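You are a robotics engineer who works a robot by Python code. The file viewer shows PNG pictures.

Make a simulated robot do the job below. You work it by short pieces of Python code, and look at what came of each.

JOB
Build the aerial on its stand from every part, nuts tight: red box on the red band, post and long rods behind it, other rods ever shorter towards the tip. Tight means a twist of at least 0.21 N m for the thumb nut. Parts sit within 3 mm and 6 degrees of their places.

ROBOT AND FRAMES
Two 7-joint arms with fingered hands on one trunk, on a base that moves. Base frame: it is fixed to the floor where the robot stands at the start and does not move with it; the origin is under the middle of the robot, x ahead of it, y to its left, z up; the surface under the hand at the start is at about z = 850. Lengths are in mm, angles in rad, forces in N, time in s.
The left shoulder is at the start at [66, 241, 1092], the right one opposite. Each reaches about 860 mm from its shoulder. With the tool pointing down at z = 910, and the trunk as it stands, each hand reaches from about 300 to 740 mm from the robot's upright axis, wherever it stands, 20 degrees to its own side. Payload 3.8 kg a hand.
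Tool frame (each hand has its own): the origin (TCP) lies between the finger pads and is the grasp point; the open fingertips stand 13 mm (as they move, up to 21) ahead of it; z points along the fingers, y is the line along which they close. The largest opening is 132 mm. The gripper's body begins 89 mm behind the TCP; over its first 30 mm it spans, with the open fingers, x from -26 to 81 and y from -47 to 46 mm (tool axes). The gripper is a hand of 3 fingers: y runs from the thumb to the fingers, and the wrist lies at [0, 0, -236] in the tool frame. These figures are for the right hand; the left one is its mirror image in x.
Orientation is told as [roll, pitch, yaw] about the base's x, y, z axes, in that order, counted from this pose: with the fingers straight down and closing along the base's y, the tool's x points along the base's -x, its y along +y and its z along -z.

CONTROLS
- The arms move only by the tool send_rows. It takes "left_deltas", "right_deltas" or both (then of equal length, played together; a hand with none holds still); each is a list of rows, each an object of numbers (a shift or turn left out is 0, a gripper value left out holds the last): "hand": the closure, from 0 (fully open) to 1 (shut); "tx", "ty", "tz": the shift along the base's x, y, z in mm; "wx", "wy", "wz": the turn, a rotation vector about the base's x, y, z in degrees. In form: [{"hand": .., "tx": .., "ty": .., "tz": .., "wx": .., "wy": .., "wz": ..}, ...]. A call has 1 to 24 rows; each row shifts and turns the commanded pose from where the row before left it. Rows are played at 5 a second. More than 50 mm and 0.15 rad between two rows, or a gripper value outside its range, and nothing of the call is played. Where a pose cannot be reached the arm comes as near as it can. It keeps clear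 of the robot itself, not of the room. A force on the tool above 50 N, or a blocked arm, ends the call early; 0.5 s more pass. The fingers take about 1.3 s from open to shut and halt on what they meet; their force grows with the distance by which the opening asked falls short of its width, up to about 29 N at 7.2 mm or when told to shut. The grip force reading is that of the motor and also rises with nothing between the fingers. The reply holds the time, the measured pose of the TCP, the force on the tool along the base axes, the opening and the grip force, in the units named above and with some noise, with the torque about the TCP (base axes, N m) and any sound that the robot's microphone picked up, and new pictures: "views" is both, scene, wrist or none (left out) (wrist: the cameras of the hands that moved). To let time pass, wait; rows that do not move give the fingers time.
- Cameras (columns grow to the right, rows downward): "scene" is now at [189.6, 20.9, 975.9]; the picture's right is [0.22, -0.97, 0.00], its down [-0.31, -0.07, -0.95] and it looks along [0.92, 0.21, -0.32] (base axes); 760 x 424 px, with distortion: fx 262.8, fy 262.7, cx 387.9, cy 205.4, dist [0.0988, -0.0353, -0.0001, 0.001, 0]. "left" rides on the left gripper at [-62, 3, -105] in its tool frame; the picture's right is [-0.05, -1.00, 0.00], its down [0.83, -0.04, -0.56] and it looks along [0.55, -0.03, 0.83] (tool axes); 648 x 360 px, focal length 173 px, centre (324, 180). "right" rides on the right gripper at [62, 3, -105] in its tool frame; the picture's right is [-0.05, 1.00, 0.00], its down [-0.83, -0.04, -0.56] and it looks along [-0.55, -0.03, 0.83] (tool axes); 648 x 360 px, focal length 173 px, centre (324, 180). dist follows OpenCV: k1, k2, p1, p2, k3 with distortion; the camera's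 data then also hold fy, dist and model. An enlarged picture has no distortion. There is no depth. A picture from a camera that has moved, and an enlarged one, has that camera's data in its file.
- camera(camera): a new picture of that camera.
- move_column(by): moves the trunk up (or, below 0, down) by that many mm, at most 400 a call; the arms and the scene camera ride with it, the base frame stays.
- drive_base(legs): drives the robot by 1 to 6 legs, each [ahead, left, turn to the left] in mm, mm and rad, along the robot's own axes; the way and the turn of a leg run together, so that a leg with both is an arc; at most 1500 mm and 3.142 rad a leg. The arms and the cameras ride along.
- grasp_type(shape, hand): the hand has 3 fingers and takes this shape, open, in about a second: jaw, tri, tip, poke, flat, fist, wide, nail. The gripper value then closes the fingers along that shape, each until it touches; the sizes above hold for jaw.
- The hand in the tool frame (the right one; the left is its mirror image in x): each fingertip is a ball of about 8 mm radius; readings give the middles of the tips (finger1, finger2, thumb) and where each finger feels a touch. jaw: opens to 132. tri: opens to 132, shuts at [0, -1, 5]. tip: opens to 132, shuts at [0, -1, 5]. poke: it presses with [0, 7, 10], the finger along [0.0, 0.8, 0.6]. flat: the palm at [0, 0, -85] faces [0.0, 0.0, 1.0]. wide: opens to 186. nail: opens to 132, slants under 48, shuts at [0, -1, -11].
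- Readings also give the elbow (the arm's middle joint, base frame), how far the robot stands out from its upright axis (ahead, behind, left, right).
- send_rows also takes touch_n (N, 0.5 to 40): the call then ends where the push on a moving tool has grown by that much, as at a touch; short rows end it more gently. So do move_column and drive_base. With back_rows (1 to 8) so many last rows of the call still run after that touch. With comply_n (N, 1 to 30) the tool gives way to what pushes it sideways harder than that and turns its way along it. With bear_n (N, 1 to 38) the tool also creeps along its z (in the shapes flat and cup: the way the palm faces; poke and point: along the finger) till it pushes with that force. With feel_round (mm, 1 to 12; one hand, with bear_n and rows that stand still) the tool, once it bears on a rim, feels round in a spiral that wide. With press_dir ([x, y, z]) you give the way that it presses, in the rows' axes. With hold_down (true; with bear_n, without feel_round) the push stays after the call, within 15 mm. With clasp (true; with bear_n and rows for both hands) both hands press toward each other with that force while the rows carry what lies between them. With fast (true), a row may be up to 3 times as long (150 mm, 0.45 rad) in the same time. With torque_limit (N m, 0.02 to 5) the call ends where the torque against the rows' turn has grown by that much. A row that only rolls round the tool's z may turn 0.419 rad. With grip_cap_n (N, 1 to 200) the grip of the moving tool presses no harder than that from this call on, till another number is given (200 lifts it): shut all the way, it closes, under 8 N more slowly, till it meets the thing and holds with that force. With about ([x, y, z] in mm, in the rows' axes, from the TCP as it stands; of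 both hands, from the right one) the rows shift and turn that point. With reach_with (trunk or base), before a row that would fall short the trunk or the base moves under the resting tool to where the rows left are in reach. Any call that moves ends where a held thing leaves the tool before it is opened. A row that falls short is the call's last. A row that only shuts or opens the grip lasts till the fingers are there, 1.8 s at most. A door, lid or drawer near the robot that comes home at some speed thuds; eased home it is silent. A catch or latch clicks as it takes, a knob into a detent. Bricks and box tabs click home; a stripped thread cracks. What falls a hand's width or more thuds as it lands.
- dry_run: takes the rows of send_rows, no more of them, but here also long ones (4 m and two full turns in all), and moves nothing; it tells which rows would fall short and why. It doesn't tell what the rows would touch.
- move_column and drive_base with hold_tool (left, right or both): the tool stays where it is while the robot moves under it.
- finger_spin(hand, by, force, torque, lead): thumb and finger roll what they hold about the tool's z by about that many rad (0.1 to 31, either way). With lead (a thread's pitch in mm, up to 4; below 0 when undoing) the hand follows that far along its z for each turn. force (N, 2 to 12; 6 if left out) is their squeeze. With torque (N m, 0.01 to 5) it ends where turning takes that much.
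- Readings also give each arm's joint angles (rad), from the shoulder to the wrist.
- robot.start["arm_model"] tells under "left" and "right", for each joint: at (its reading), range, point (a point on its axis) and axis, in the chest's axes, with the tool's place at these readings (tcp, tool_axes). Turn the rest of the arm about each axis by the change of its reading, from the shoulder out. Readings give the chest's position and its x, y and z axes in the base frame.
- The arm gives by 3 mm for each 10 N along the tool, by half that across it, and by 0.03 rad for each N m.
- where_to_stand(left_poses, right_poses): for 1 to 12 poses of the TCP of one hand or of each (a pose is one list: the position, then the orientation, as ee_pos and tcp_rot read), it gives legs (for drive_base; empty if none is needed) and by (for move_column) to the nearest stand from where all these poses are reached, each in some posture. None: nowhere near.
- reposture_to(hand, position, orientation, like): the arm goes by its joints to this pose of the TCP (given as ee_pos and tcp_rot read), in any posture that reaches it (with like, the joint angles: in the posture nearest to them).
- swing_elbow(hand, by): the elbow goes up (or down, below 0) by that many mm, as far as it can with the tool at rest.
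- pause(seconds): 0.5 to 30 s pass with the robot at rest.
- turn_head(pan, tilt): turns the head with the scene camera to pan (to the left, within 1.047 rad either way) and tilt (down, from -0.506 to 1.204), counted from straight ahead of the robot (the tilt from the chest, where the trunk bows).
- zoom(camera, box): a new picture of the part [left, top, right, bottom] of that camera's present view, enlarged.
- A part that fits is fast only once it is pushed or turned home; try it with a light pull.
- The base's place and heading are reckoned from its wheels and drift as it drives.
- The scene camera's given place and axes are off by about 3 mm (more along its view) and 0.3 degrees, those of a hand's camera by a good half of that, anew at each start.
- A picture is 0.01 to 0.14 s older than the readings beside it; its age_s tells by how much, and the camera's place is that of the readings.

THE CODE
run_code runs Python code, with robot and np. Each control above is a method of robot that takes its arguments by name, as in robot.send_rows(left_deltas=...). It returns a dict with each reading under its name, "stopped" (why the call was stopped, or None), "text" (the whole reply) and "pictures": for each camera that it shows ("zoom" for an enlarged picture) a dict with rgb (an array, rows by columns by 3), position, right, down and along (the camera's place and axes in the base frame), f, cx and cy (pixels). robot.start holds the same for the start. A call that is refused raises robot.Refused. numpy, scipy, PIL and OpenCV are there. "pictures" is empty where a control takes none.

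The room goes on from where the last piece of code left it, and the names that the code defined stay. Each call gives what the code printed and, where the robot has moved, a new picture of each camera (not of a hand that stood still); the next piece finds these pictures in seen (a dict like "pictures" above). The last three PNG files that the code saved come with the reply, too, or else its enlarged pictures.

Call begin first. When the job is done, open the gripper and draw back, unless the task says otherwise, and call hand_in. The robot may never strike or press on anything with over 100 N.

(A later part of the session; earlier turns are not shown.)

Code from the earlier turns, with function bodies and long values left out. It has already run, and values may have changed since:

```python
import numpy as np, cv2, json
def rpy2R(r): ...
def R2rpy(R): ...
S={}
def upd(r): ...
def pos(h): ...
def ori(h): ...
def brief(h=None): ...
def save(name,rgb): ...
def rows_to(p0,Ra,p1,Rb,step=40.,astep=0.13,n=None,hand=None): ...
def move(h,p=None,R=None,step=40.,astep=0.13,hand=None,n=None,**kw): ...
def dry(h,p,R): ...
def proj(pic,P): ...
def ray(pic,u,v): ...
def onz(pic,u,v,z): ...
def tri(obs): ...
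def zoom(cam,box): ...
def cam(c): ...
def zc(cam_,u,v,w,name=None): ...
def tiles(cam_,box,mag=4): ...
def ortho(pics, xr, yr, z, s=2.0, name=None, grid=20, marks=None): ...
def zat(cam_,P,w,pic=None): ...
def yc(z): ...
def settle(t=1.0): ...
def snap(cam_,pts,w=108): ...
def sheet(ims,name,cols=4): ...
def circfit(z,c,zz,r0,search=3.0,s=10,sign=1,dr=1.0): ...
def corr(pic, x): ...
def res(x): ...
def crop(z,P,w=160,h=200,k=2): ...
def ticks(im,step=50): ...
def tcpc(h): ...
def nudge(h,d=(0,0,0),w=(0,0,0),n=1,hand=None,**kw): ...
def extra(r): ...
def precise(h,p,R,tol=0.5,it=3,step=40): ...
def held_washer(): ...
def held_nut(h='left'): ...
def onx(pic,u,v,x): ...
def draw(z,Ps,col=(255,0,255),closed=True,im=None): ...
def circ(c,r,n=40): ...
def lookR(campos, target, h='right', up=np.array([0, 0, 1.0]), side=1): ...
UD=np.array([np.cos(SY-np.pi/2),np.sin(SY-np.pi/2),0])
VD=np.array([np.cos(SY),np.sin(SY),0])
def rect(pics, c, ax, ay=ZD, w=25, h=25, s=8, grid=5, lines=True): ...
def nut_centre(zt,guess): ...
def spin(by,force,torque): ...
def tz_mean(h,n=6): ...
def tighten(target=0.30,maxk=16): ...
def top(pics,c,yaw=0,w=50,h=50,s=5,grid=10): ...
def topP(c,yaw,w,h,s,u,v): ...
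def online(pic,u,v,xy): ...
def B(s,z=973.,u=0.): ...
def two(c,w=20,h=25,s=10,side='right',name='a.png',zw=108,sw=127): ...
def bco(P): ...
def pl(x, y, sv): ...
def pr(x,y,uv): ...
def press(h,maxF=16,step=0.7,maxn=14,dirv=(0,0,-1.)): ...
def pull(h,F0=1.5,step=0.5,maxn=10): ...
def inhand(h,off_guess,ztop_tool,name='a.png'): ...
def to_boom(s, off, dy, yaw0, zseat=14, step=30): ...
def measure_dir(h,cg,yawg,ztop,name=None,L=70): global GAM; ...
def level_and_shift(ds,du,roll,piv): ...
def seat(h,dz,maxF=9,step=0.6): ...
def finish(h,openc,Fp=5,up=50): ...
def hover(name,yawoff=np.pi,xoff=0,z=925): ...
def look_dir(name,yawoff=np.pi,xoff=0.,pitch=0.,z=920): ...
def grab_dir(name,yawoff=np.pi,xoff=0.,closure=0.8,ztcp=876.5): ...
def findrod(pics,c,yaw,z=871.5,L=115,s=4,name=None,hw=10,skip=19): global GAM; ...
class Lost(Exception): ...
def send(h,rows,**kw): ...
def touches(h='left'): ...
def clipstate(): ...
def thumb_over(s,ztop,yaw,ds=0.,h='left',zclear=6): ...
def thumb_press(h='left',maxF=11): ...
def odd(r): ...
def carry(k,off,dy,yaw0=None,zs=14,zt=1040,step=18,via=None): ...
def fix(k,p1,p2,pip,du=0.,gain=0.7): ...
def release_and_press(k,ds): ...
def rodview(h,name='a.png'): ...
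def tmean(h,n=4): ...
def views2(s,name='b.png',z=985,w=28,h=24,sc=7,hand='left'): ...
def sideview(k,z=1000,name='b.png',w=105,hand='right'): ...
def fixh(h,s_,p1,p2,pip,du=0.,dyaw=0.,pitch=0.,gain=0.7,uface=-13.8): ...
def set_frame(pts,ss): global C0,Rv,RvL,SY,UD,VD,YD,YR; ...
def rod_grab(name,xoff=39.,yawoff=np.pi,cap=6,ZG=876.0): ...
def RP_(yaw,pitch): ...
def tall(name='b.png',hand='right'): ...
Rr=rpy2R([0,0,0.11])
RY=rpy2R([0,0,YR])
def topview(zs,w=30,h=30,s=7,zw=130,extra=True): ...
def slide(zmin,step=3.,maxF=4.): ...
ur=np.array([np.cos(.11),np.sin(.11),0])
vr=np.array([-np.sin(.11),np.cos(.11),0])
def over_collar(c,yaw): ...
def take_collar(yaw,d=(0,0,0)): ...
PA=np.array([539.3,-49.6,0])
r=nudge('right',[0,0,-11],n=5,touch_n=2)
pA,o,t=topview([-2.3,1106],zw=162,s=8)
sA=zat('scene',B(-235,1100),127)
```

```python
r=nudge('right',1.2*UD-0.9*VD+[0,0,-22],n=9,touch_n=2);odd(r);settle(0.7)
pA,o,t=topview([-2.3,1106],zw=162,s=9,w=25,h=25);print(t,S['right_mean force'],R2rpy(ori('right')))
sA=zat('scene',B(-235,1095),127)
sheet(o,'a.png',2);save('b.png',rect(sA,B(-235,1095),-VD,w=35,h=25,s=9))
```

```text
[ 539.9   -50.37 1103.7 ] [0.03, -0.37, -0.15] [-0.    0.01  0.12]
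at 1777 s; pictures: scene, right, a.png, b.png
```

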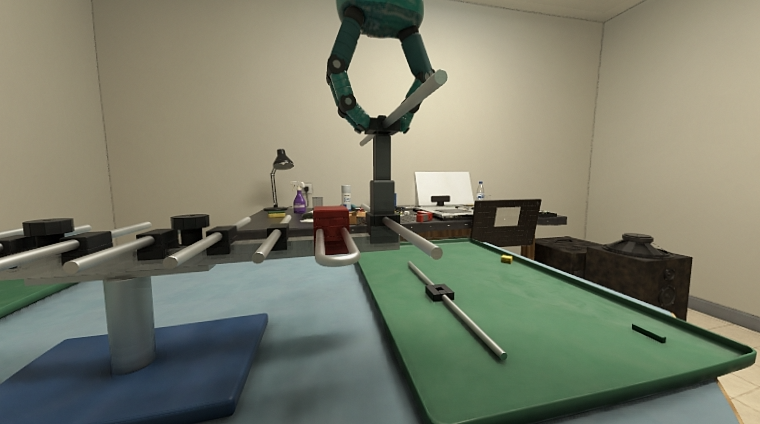

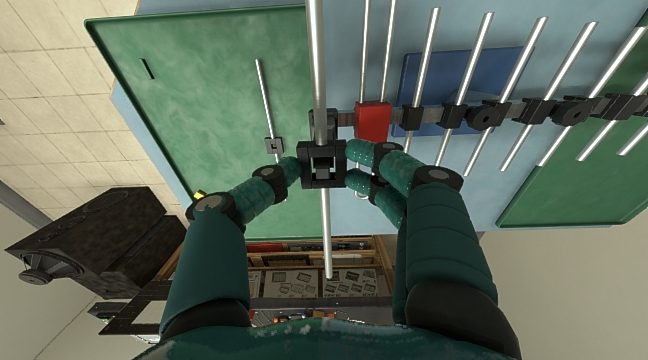

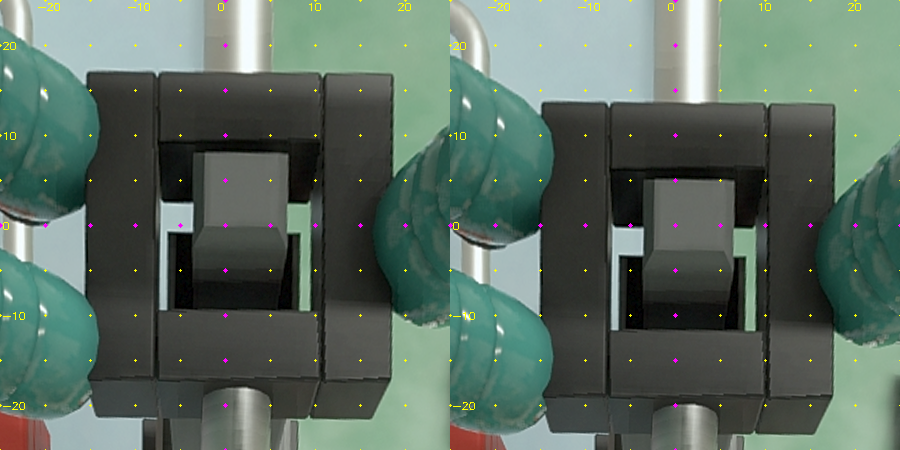

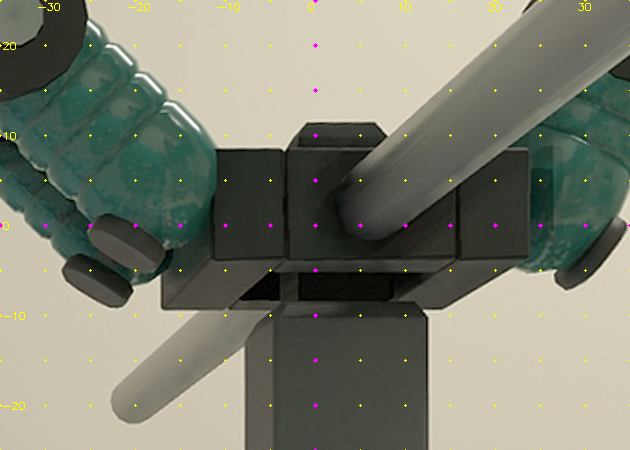

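```python
r=nudge('right',0.6*UD+[0,0,-2],n=2,touch_n=2);odd(r);settle(0.5);print(tcpc('right'),S['right_mean force'])
slide(1092,step=2);slide(1053,step=4)
sA=zat('scene',B(-235,1060),190);save('b.png',rect(sA,B(-235,1055),-VD,w=40,h=40,s=8,grid=10))
```

```text
[ 540.1   -50.67 1102.7 ] [0.24, 0.49, -0.39]
0 [ 540.4   -50.47 1100.  ] [ 0.2  -0.46  0.09]
1 [ 539.4   -49.67 1097.8 ] [ 0.05  0.66 -0.67]
2 [ 539.4   -49.27 1094.9 ] [-0.08  0.   -0.41]
3 [ 538.9   -50.87 1093.9 ] [ 0.1  -0.24 -0.11]
4 [ 538.5   -48.87 1091.5 ] [-0.06  0.04  0.  ]
0 [ 540.1   -50.47 1087.9 ] [-0.13  0.14 -0.56]
1 [ 539.2   -50.57 1083.9 ] [-0.28  0.1   0.08]
2 [ 539.5   -49.97 1080.  ] [ 0.16  0.08 -0.01]
3 [ 538.9   -49.87 1075.7 ] [-0.23 -0.01 -0.32]
4 [ 540.6   -50.57 1071.  ] [-0.28 -0.3  -0.26]
5 [ 539.01  -50.09 1069.5 ] [-0.22  0.46  0.03]
6 [ 539.    -49.67 1064.6 ] [ 0.72 -0.32 -0.22]
7 [ 538.6   -50.47 1060.8 ] [-0.06  0.63 -0.08]
8 [ 539.2   -50.47 1056.8 ] [ 0.07 -0.02 -0.4 ]
9 [ 540.3   -49.67 1053.  ] [-0.54 -0.15 -0.03]
at 1800 s; pictures: scene, right, b.png
```

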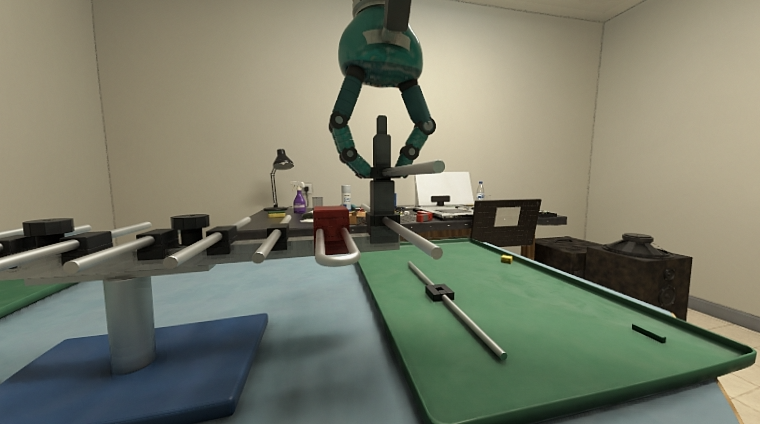

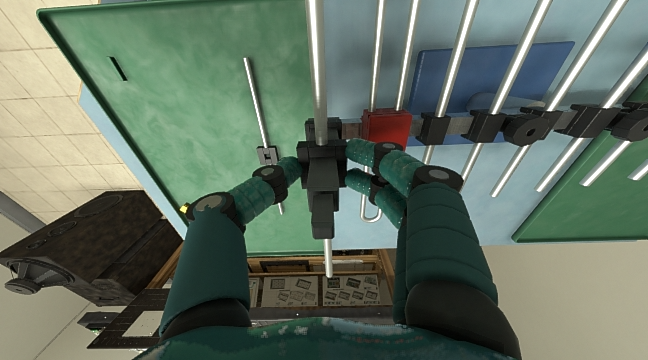

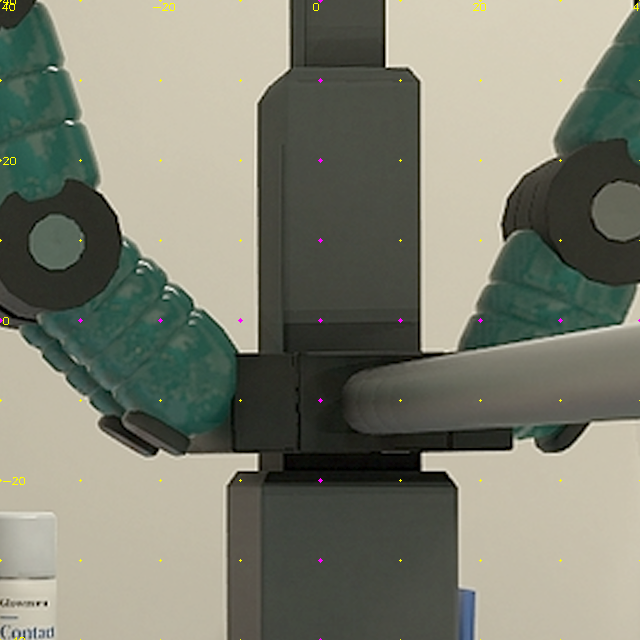

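```python
sn=seat('right',4,maxF=9);print(sn,touches('right'))
sA=zat('scene',B(-235,1045),127);save('b.png',rect(sA,B(-235,1045),-VD,w=35,h=25,s=10))
```

```text
STOPPED: stopped in row 5 (right hand): the force on the tool changed by as much as was asked; the commanded pose now l
touch [ 539.    -49.57 1050.8 ] [0.21, -0.04, 0.82]
0 [ 539.    -49.47 1050.8 ] [ 0.39 -0.31  0.74]
1 [ 539.4   -49.57 1050.7 ] [-1.51  0.33  2.43]
2 [ 539.31  -49.67 1050.52] [-0.29 -0.46  4.08]
3 [ 539.31  -49.27 1050.42] [-0.39 -1.36  4.54]
4 [ 539.31  -49.27 1050.42] [-0.65 -1.58  4.87]
5 [ 540.71  -50.07 1050.32] [-0.3  -0.79  5.96]
6 [ 540.71  -50.07 1050.32] [-0.21 -0.78  6.22]
7 [ 540.9   -49.82 1050.2 ] [ 0.21 -0.74  8.33]
8 [ 540.9   -49.82 1050.2 ] [-0.16 -0.89  7.81]
9 [ 539.    -50.42 1049.7 ] [-0.18 -0.96 10.02]
False [[12.4, 17.0, 5.8], [-11.9, 16.9, 5.4], [0.3, -17.2, 4.0]]
at 1811 s; pictures: scene, right, b.png
```

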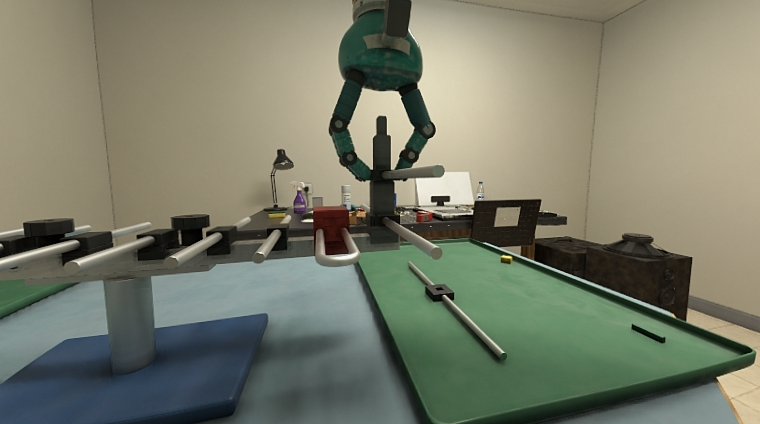

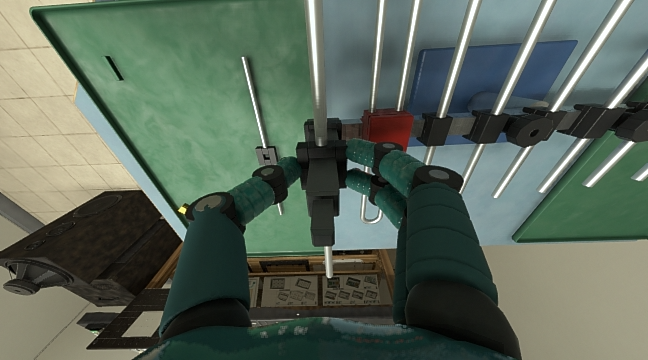

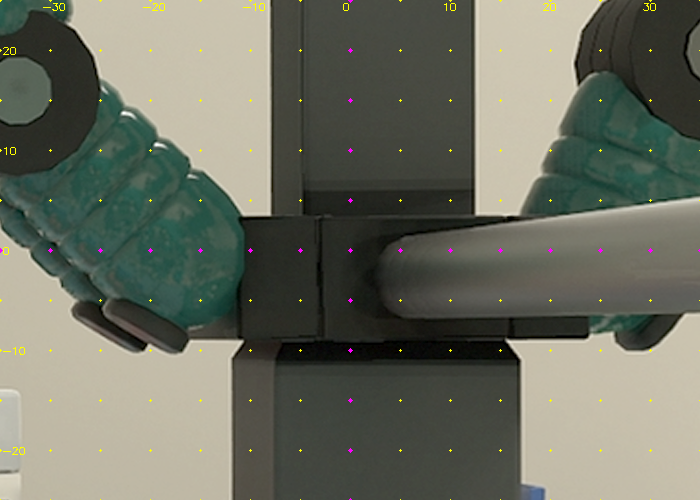

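```python
for k in range(14):
    r=nudge('right',[0,0,0.8]);odd(r);r=settle(0.5);odd(r);F=np.array(S['right_mean force']);z=tcpc('right')[2]
    print(round(z,1),F)
    if F[2]<-1.5 or z>1052.3: break
r=nudge('right',[0,0,-3.5],n=5,touch_n=1.2);odd(r);settle(0.5);print(tcpc('right'),S['right_mean force'])
r=upd(robot.send_rows(right_deltas=[{'hand':0.66}],grip_cap_n=200));print(r['stopped']);odd(r);settle(0.6)
r=move('right',PA+[0,0,1140],RY,step=15);odd(r)
r=move('right',[610,-190,1120],RY,step=30);odd(r)
sA=zat('scene',B(-235,1040),230);save('b.png',rect(sA,B(-235,1040),-VD,w=45,h=70,s=5,grid=10))
```

```text
1049.9 [-0.11 -0.71  8.37]
1050.0 [ 0.13 -0.44  6.45]
1050.0 [-0.29 -0.37  6.32]
1051.0 [0.08 1.27 3.9 ]
1051.2 [0.29 0.77 2.83]
1050.8 [0.16 0.37 0.47]
1050.8 [0.53 0.38 0.66]
1051.5 [-0.21  0.18 -0.28]
1052.3 [-0.11  0.32  0.05]
STOPPED: stopped in row 5 (right hand): the force on the tool changed by as much as was asked; the commanded pose now l
[ 540.63  -49.75 1049.73] [0.25, -0.09, 0.59]
None
at 1827 s; pictures: scene, right, b.png
```

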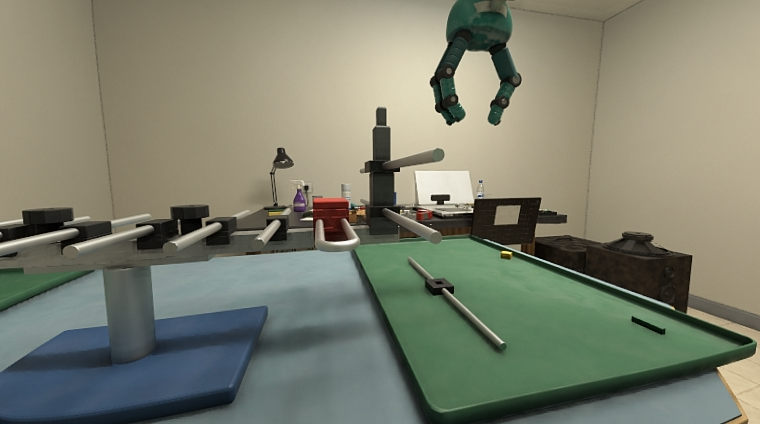

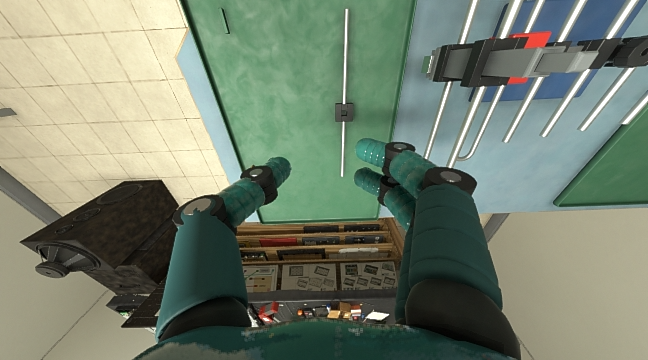

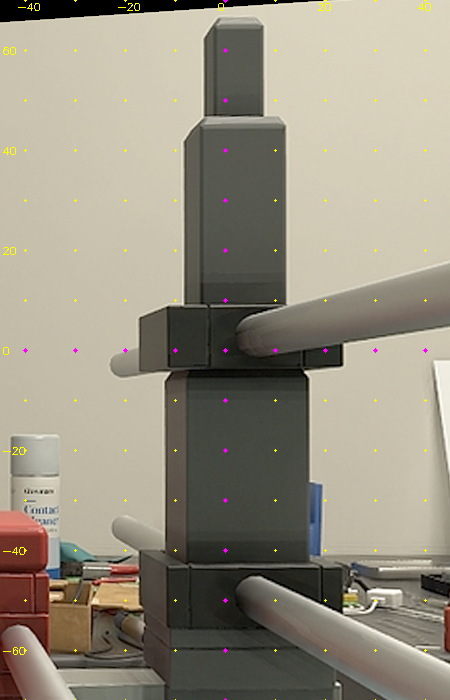

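```python
cs=np.array([626.9,-150.9,866.4])
r=move('right',[625,-165,1000],Rr,step=30);odd(r)
precise('right',[cs[0],cs[1],905],Rr,it=1,step=20)
pA=snap('right',[cs],162)[0]
save('a.png',top(pA,cs,0.11,w=35,h=32,s=9,grid=5))
T=tiles('right',[270,0,380,300],3);print(findrod(T,cs,0.11,z=860.4,L=110))
```

```text
{'yaw': np.float64(0.10190991715281549), 'c': array([ 626.9, -150.9,  860.4]), 'ax': array([0.99, 0.11, 0.  ]), 'ay': array([-0.11,  0.99,  0.  ]), 'pf': array([-0.01,  1.46]), 'ends': (np.float64(-82.875), np.float64(109.875)), 'width': (7.0, 608, -82.875, 109.875)}
at 1832 s; pictures: scene, right, a.png
```

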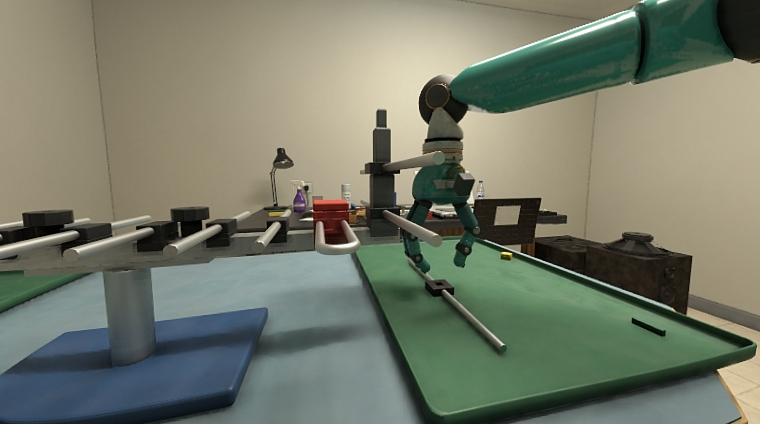

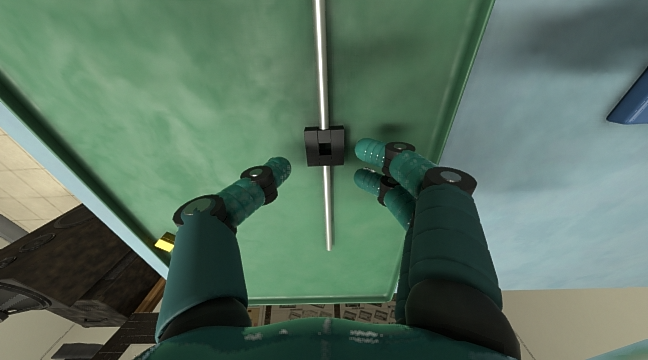

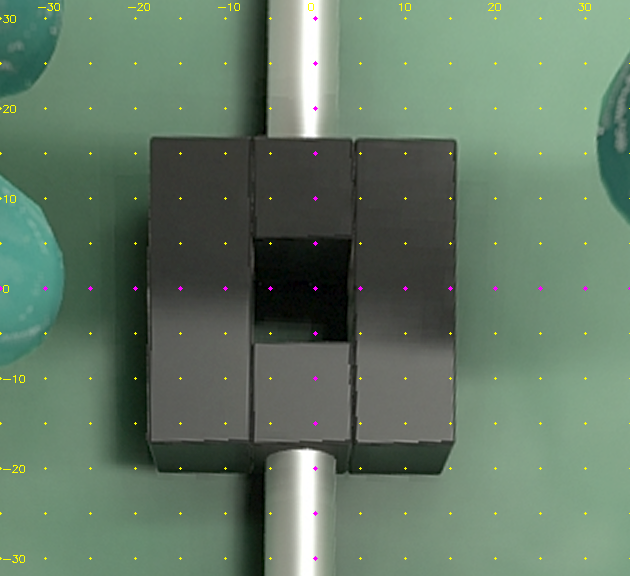

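```python
over_collar([626.6,-149.5],0.103)
```

```text
[ 624.95 -150.44  875.44] [0.13, -0.29, 0.42]
at 1839 s; pictures: scene, right, a.png
```

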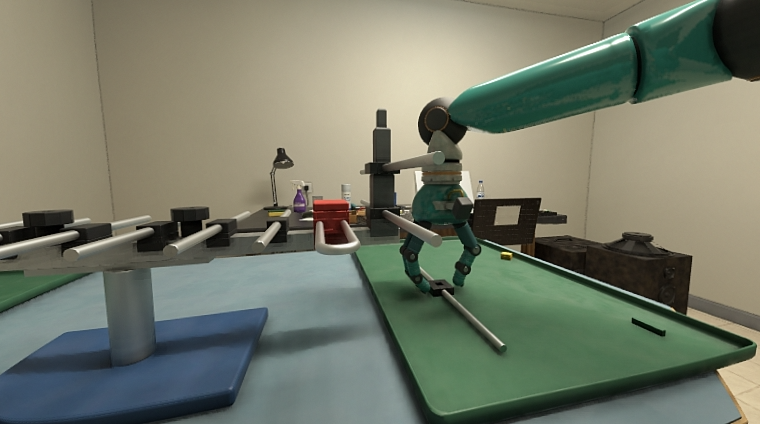

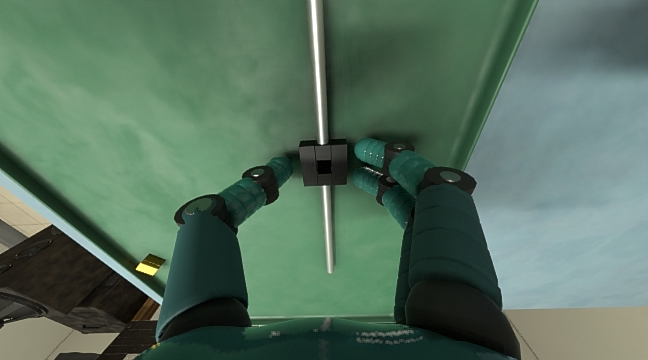

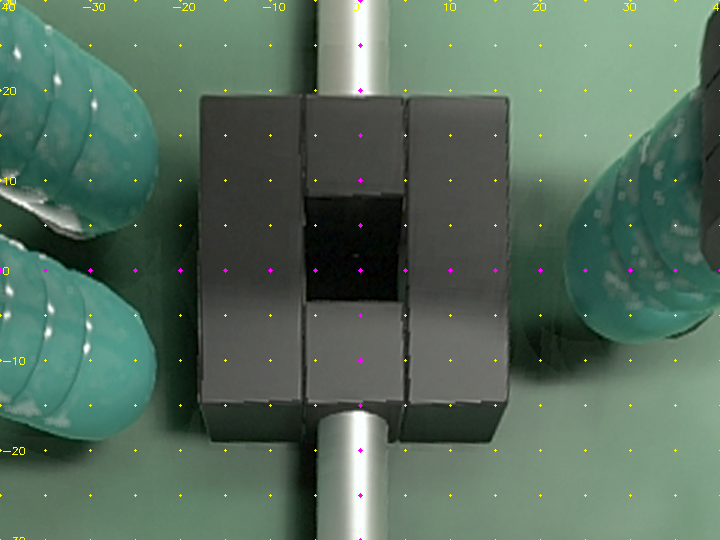

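```python
nudge('right',1.8*ur+0.6*vr+[0,0,-1.5],n=2);settle(0.5)
take_collar(0.103)
```

```text
STOPPED: stopped in row 7 (right hand): the force on the tool changed by as much as was asked; the commanded pose now l
[ 627.54 -148.62  870.94] [-0.09, 0.07, 0.18] [-, [-15.9, 27.5, 14.6], -] 39.1
30.5 11.8 [[12.2, 16.5, 5.1], [-10.5, 17.6, 5.2], [-0.5, -17.5, 3.8]] [0.13, -0.28, 0.52]
[ 626.35 -149.45  893.38] 30.5 12.1 [[12.5, 17.1, 4.6], [-10.8, 17.4, 5.0], [0.3, -16.6, 4.2]] [0.04, 0.06, -0.64]
at 1849 s; pictures: scene, right, a.png
```

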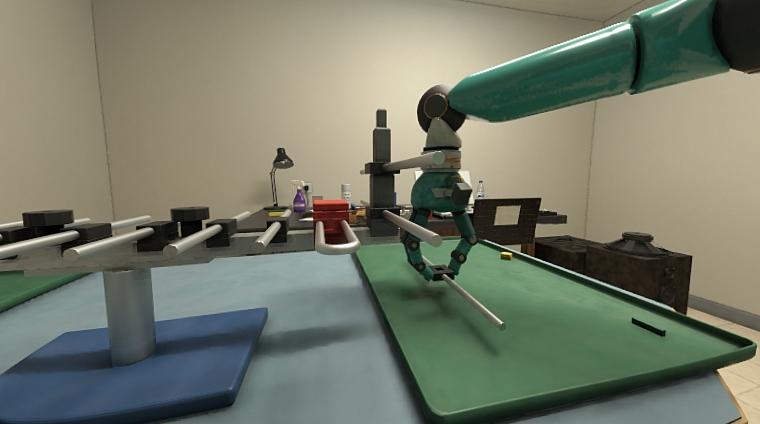

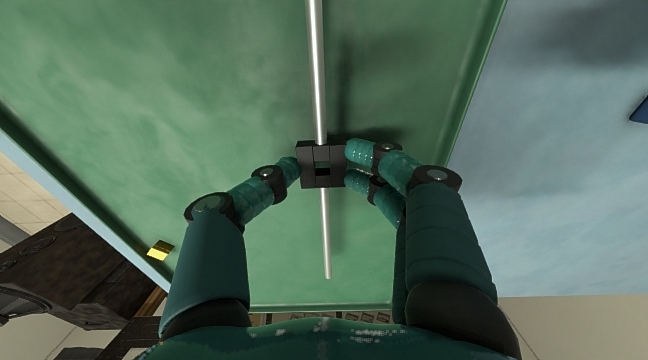

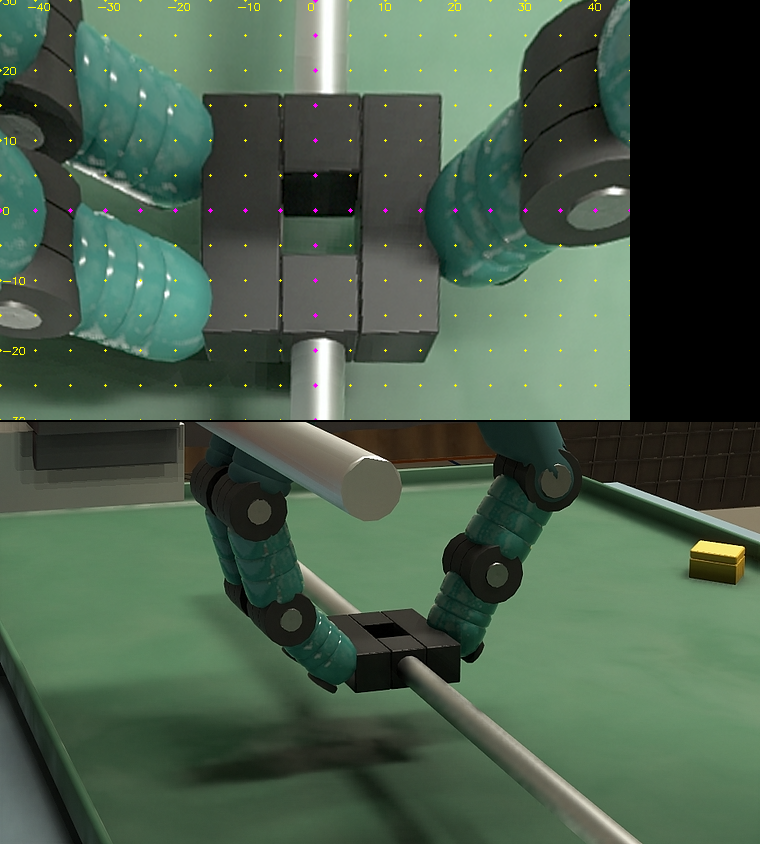

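```python
r=move('right',[620,-170,1000],RY,step=15);odd(r)
r=move('right',[590,-170,1140],RY,step=20);odd(r)
PA=np.array([540.0,-49.7,0])
precise('right',PA+[0,0,1135],RY,it=2,step=15);settle(0.5)
print(tcpc('right'),R2rpy(ori('right')),touches('right'))
r=nudge('right',[0,0,-11],n=5,touch_n=2);odd(r);settle(0.7)
pA,o,t=topview([-2.3,1106],zw=162,s=9,w=25,h=25);print(t)
sA=zat('scene',B(-235,1105),127)
sheet(o,'a.png',2);save('b.png',rect(sA,B(-235,1110),-VD,w=35,h=25,s=10))
```

```text
[ 539.58  -49.37 1135.62] [0.   0.   0.12] [[11.9, 16.7, 5.0], [-11.1, 16.1, 4.5], [-0.9, -17.9, 3.6]]
[ 539.16  -48.54 1123.91]
at 1861 s; pictures: scene, right, a.png, b.png
```

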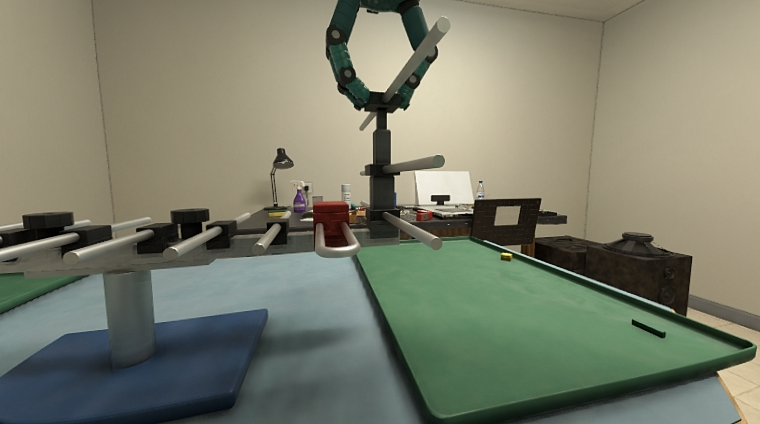

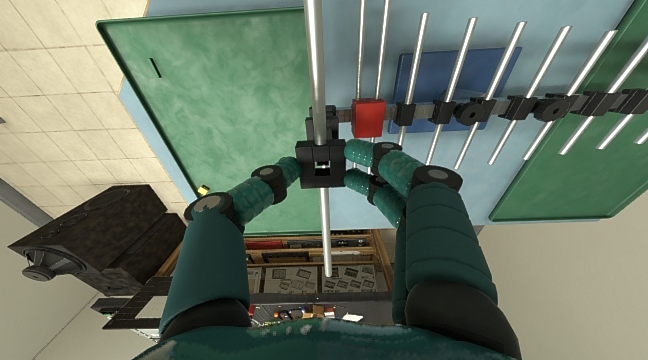

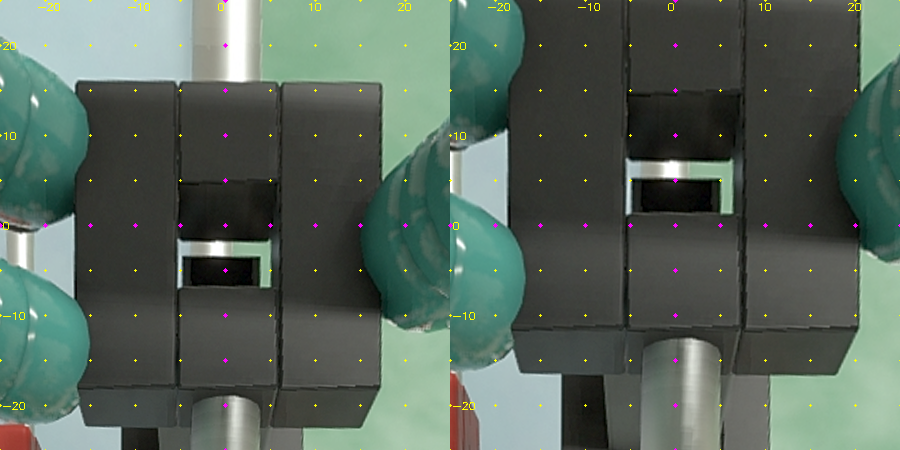

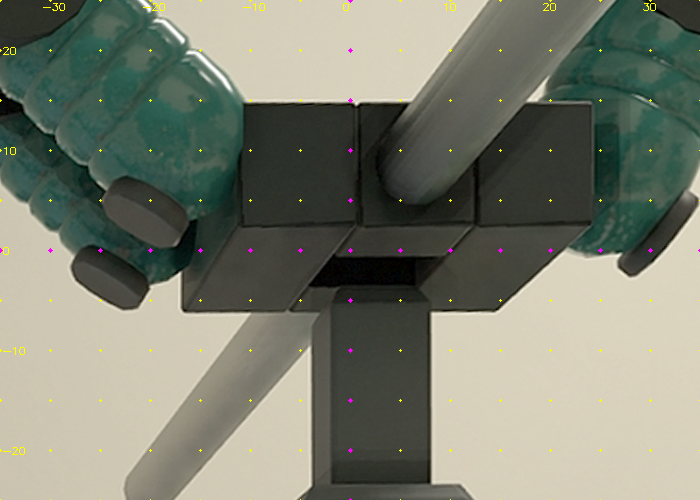

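```python
r=nudge('right',1.6*UD+0.3*VD+[0,0,-1],n=2,touch_n=2);odd(r);settle(0.6);print(tcpc('right'),S['right_mean force'])
slide(1114,step=1.5);slide(1103,step=3)
sA=zat('scene',B(-235,1095),127);save('b.png',rect(sA,B(-235,1095),-VD,w=35,h=25,s=10))
```

```text
[ 539.77  -49.54 1122.82] [-0.04, 0.05, -0.14]
0 [ 540.06  -48.04 1121.91] [ 0.29 -0.75 -0.15]
1 [ 539.36  -48.74 1121.61] [0.16 0.   0.02]
2 [ 539.16  -47.84 1118.81] [ 0.21 -0.35 -0.03]
3 [ 541.26  -49.54 1116.81] [-0.72  0.06  0.38]
4 [ 540.36  -49.04 1117.71] [-0.6   0.2  -0.52]
5 [ 540.36  -50.44 1113.71] [-0.36  0.2  -0.57]
0 [ 540.46  -49.54 1112.71] [ 0.23 -0.18 -0.47]
1 [ 540.06  -48.94 1106.61] [ 0.04 -0.35  0.19]
2 [ 540.66  -48.54 1104.61] [-0.3   0.07 -0.38]
3 [ 540.76  -48.74 1103.81] [ 0.03  0.12 -0.36]
STOPPED: stopped in row 3 (right hand): the force on the tool changed by as much as was asked; the commanded pose now l
4 [ 540.05  -48.7  1101.33] [0.29 0.   3.15]
at 1879 s; pictures: scene, right, left, b.png
```

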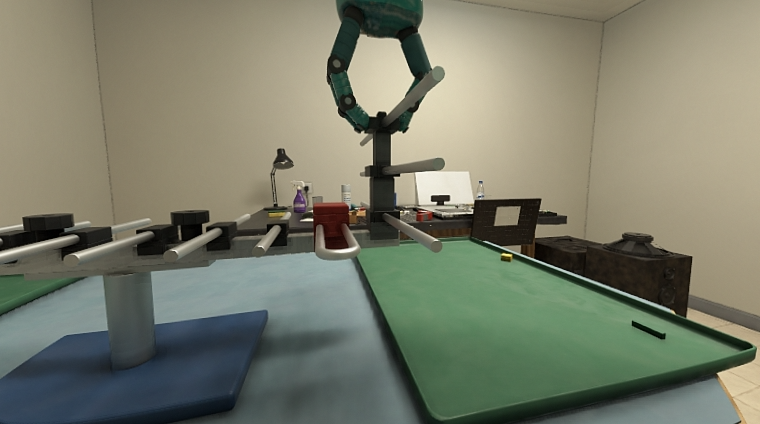

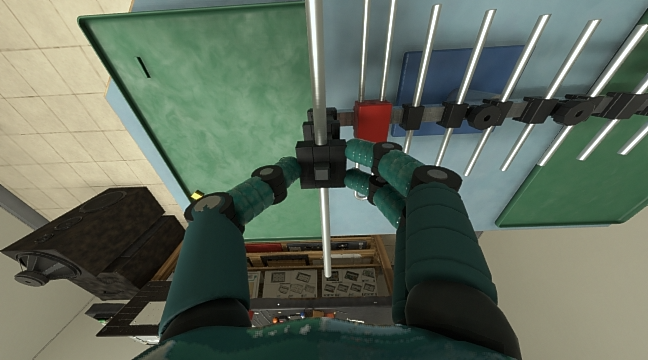

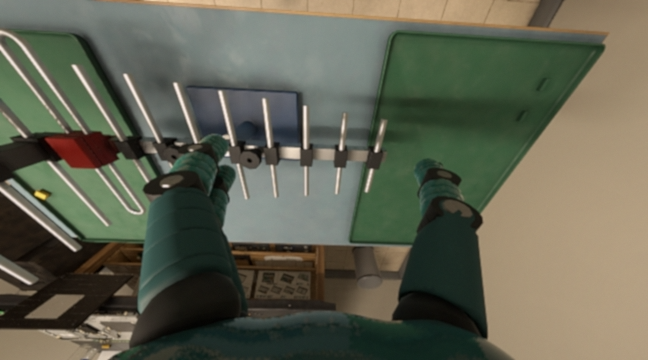

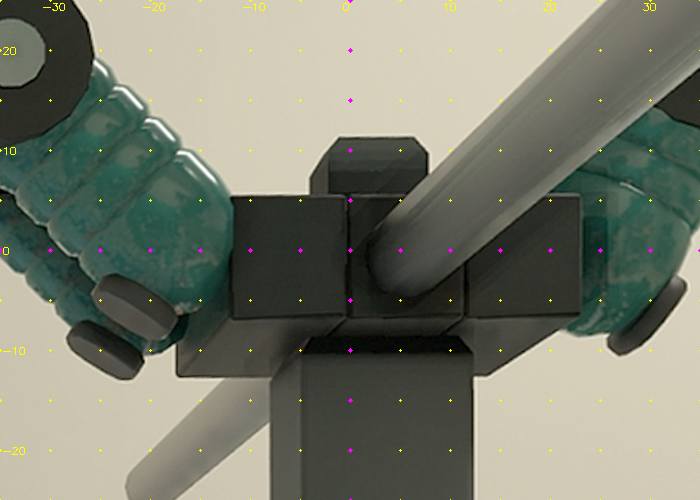

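```python
nudge('right',[0,0,0.6]);settle(0.5)
r=upd(robot.send_rows(right_deltas=[{'hand':0.66}],grip_cap_n=200));print(r['stopped']);odd(r);settle(0.6)
r=move('right',PA+[0,0,1150],RY,step=15);odd(r)
r=move('right',[620,-240,1130],RY,step=30);odd(r)
for yw in (0.0,0.8,-0.7): print(yw,dry('right',[775,-345,868],rpy2R([0,0,yw])).split('\n')[0])
r=move('right',[730,-335,940],[0,0,0.1],step=30);odd(r);settle(0.8)
cy=np.array([775,-345,867.])
pA=snap('right',[cy],162)[0];sA=zat('scene',cy,40)
sheet([top(pA,cy,0,w=40,h=35,s=8,grid=5),sA['rgb']],'a.png',1)
```

```text
None
0.0 right hand would fall short: row 4 (row 4: the arm is stretched; short by 30.0 mm and 0.017 rad; the last pose is in reach with the trunk moved by -50.0 mm; with reach_with the robot looks for a place from which the rows are in reach)
0.8 right hand would fall short: row 4 (row 4: the arm is stretched; short by 31.0 mm and 0.07 rad; the last pose is in reach with the trunk moved by -50.0 mm; with reach_with the robot looks for a place from which the rows are in reach)
-0.7 right hand would fall short: row 4 (row 4: the arm is stretched; short by 29.0 mm and 0.07 rad; the last pose is in reach with the trunk moved by -50.0 mm; with reach_with the robot looks for a place from which the rows are in reach)
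at 1888 s; pictures: scene, right, a.png
```

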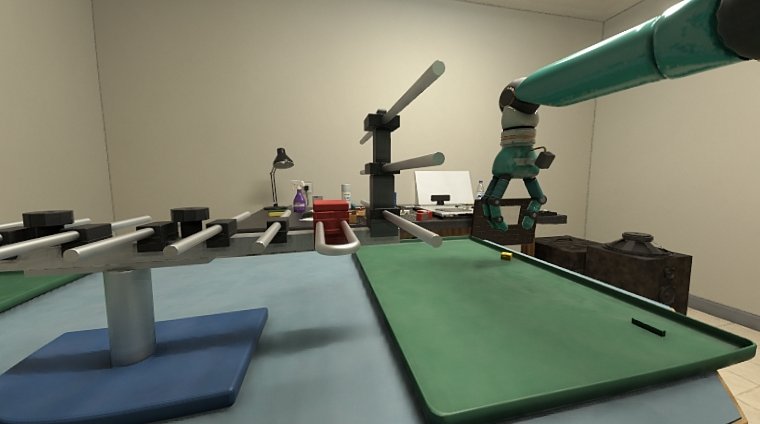

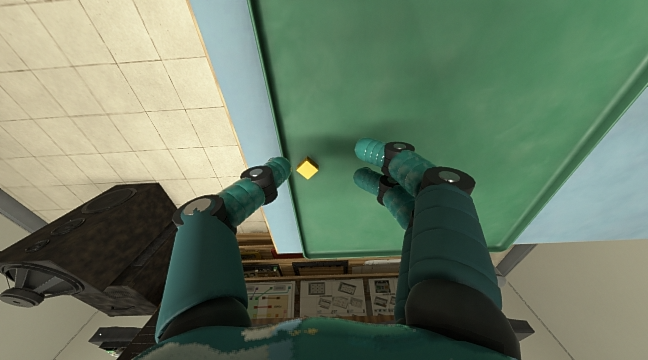

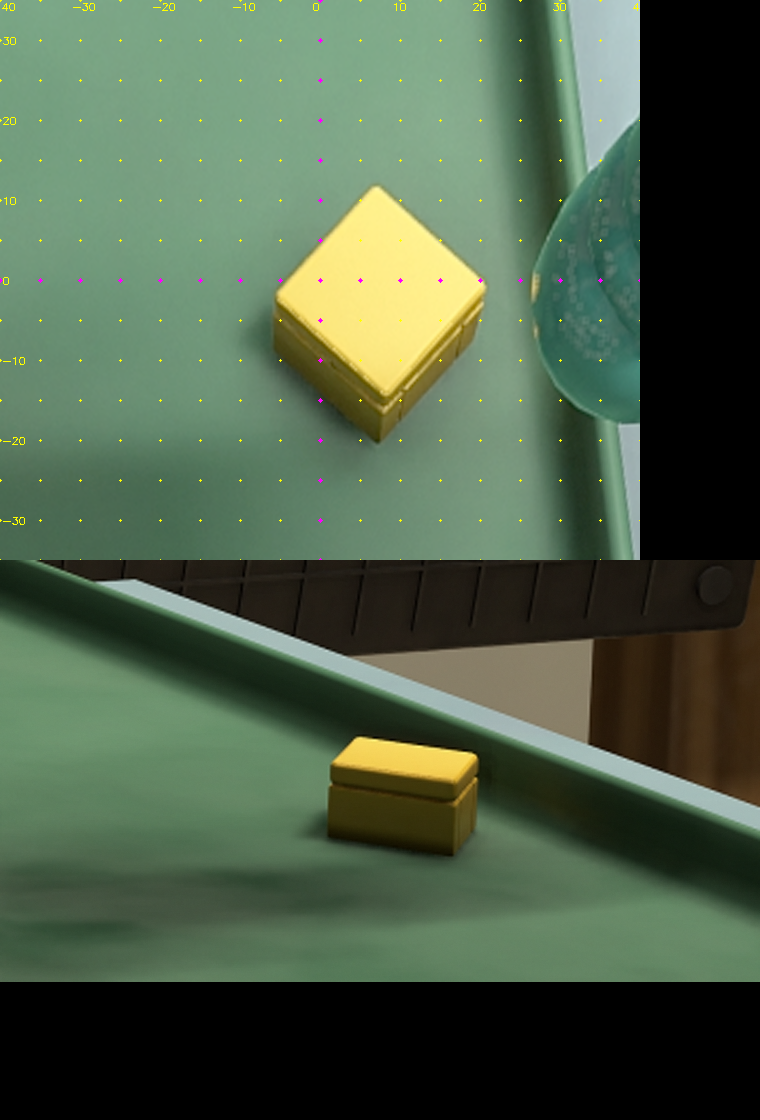

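```python
print(pos('left'),S.get('chest'),[k for k in S if not k.startswith(('left','right'))])
r=nudge('left',[0,0,80],n=3);odd(r)
r=nudge('right',[0,0,70],n=3);odd(r)
r=upd(robot.move_column(by=-70));odd(r);print(r['stopped'])
print(pos('left'),pos('right'),cam('scene')['position'])
print(dry('right',[773.6,-352.6,868],rpy2R([0,0,-0.733])))
r=upd(robot.grasp_type(shape='tip',hand='right'));r=send('right',[{'hand':0.8}]);settle(0.5);print(S['right_fingertips'],S['right_finger_gap'])
```

```text
[ 444.4  327.8 1107.9] None ['stopped', 'time_s', 'trunk travel left (down, up)', 'robot x, y, heading', 'stands out', 'chest position', 'chest axes', 'head pan, tilt', 'arm_model', 'cut short', 'stopped in row 7 (right hand)', 'stopped in row 16 (right hand)', 'stopped in row 9 (left hand)', 'fingers rolled', 'strokes', 'stopped in row 16 (left hand)', 'heard', 'stopped in row 8 (left hand)', 'stopped in row 20 (left hand)', 'stopped in row 7 (left hand)', 'stopped in row 10 (left hand)', 'stopped in row 10 (right hand)', 'stopped in row 18 (left hand)', 'stopped in row 4 (left hand)', 'stopped in row 24 (right hand)', 'stopped in row 8 (right hand)', 'stopped in row 6 (right hand)', 'stopped in row 2 (right hand)', 'stopped in row 5 (right hand)', 'stopped in row 3 (right hand)']
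None
[ 444.   326.9 1118.4] [ 730.1 -334.7  943.7] [233.  -20.7 950.8]
every row is in reach
right fingertips at the last pose, as now bent (base frame): [[784.0, -322.0, 860.0], [802.0, -338.0, 860.0], [753.0, -375.0, 862.0]]
[[11.7, 21.0, 4.9], [-11.7, 21.5, 5.2], [-0.4, -21.7, 4.2]] 26.8
at 1895 s; pictures: scene, right, left
```

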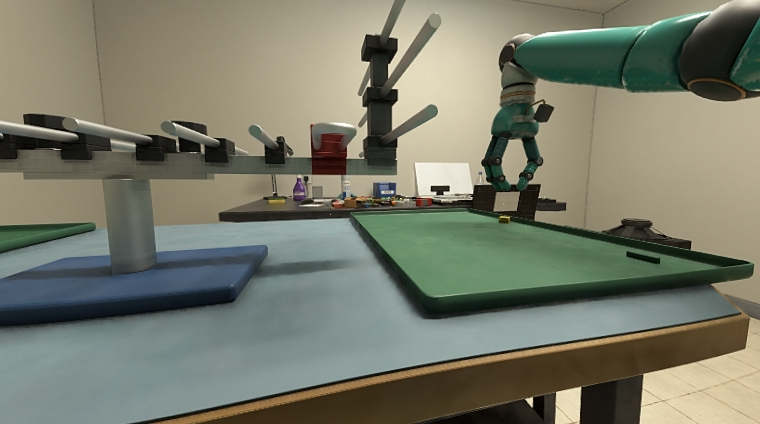

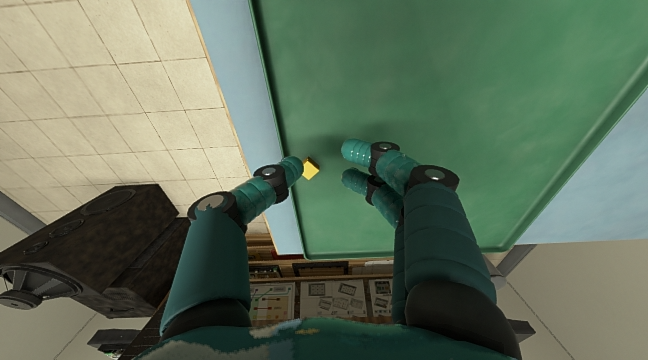

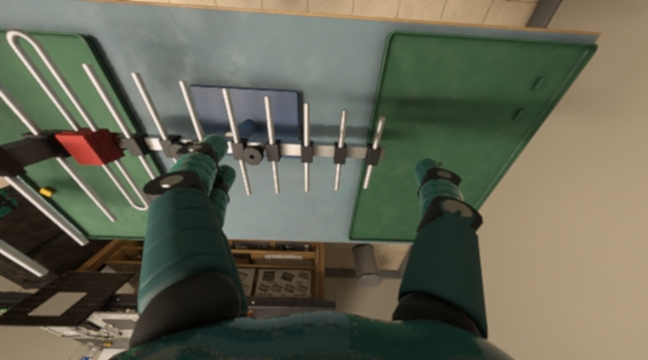

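```python
r=upd(robot.grasp_type(shape='jaw',hand='right'));r=send('right',[{'hand':0.8}])
cy=np.array([773.6,-352.6,867.3]);yc=-0.733;Rc=rpy2R([0,0,yc])
move('right',[cy[0],cy[1],925],Rc,step=20)
precise('right',[cy[0],cy[1],893],Rc,it=2,step=12);print(tcpc('right'),R2rpy(ori('right')))
pA=snap('right',[cy],162)[0];sA=zat('scene',cy+[0,0,10],50)
sheet([top(pA,cy,yc,w=40,h=30,s=9,grid=5),sA['rgb']],'a.png',1)
```

```text
[ 773.78 -353.7   893.82] [-0.01  0.   -0.73]
at 1904 s; pictures: scene, right, a.png
```

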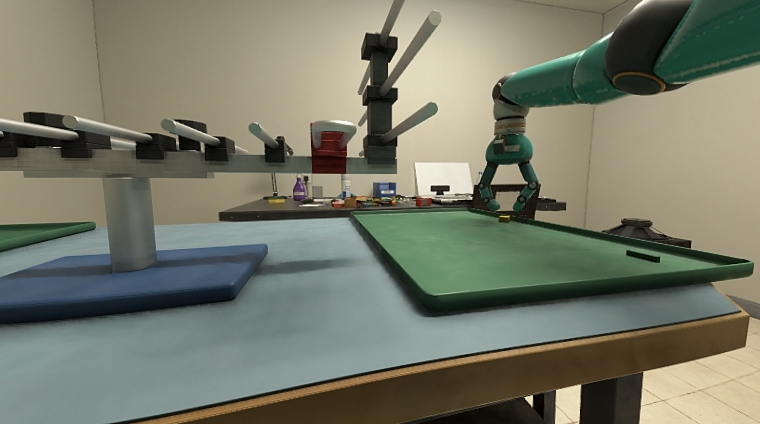

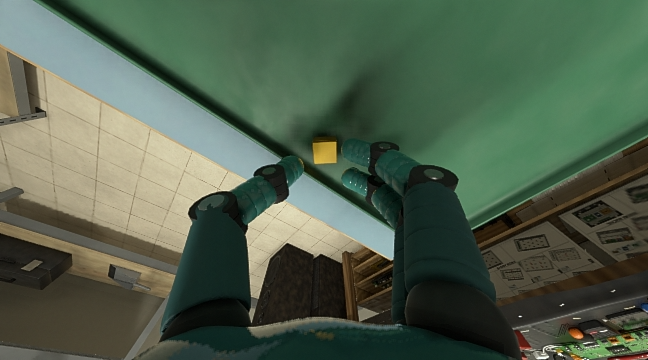

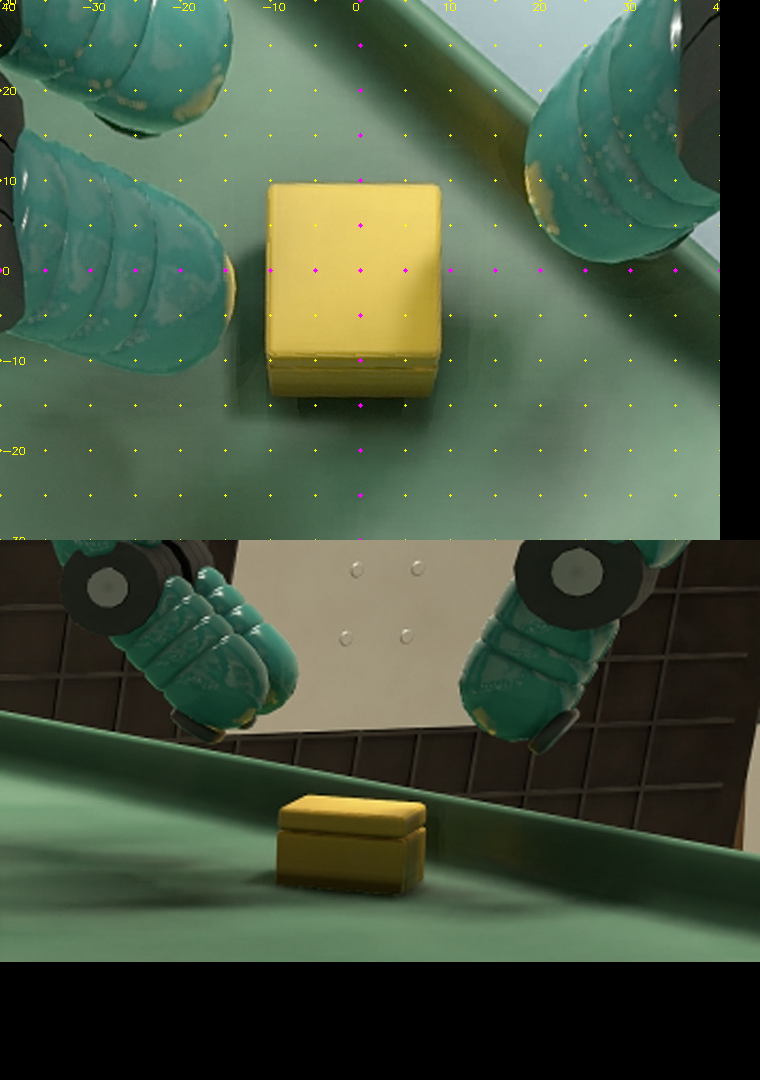

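```python
uc=np.array([np.cos(yc),np.sin(yc),0]);vc=np.array([-np.sin(yc),np.cos(yc),0])
cy=cy+0.7*vc+0.1*uc
g=cy+1.3*vc
precise('right',[g[0],g[1],882],Rc,it=2,step=8)
r=nudge('right',[0,0,-8],n=6,touch_n=1.5);odd(r);settle(0.6);t=tcpc('right');print(t,S['right_mean force'],(t-cy)@uc,(t-cy)@vc)
pA=snap('right',[cy],162)[0];sA=zat('scene',cy+[0,0,5],50)
sheet([top(pA,cy,yc,w=40,h=25,s=9,grid=5),sA['rgb']],'a.png',1)
```

```text
[ 775.98 -351.99  874.11] [-0.21, 1.16, 0.56] 1.257031359376007 1.3447366183199025
at 1910 s; pictures: scene, right, a.png
```

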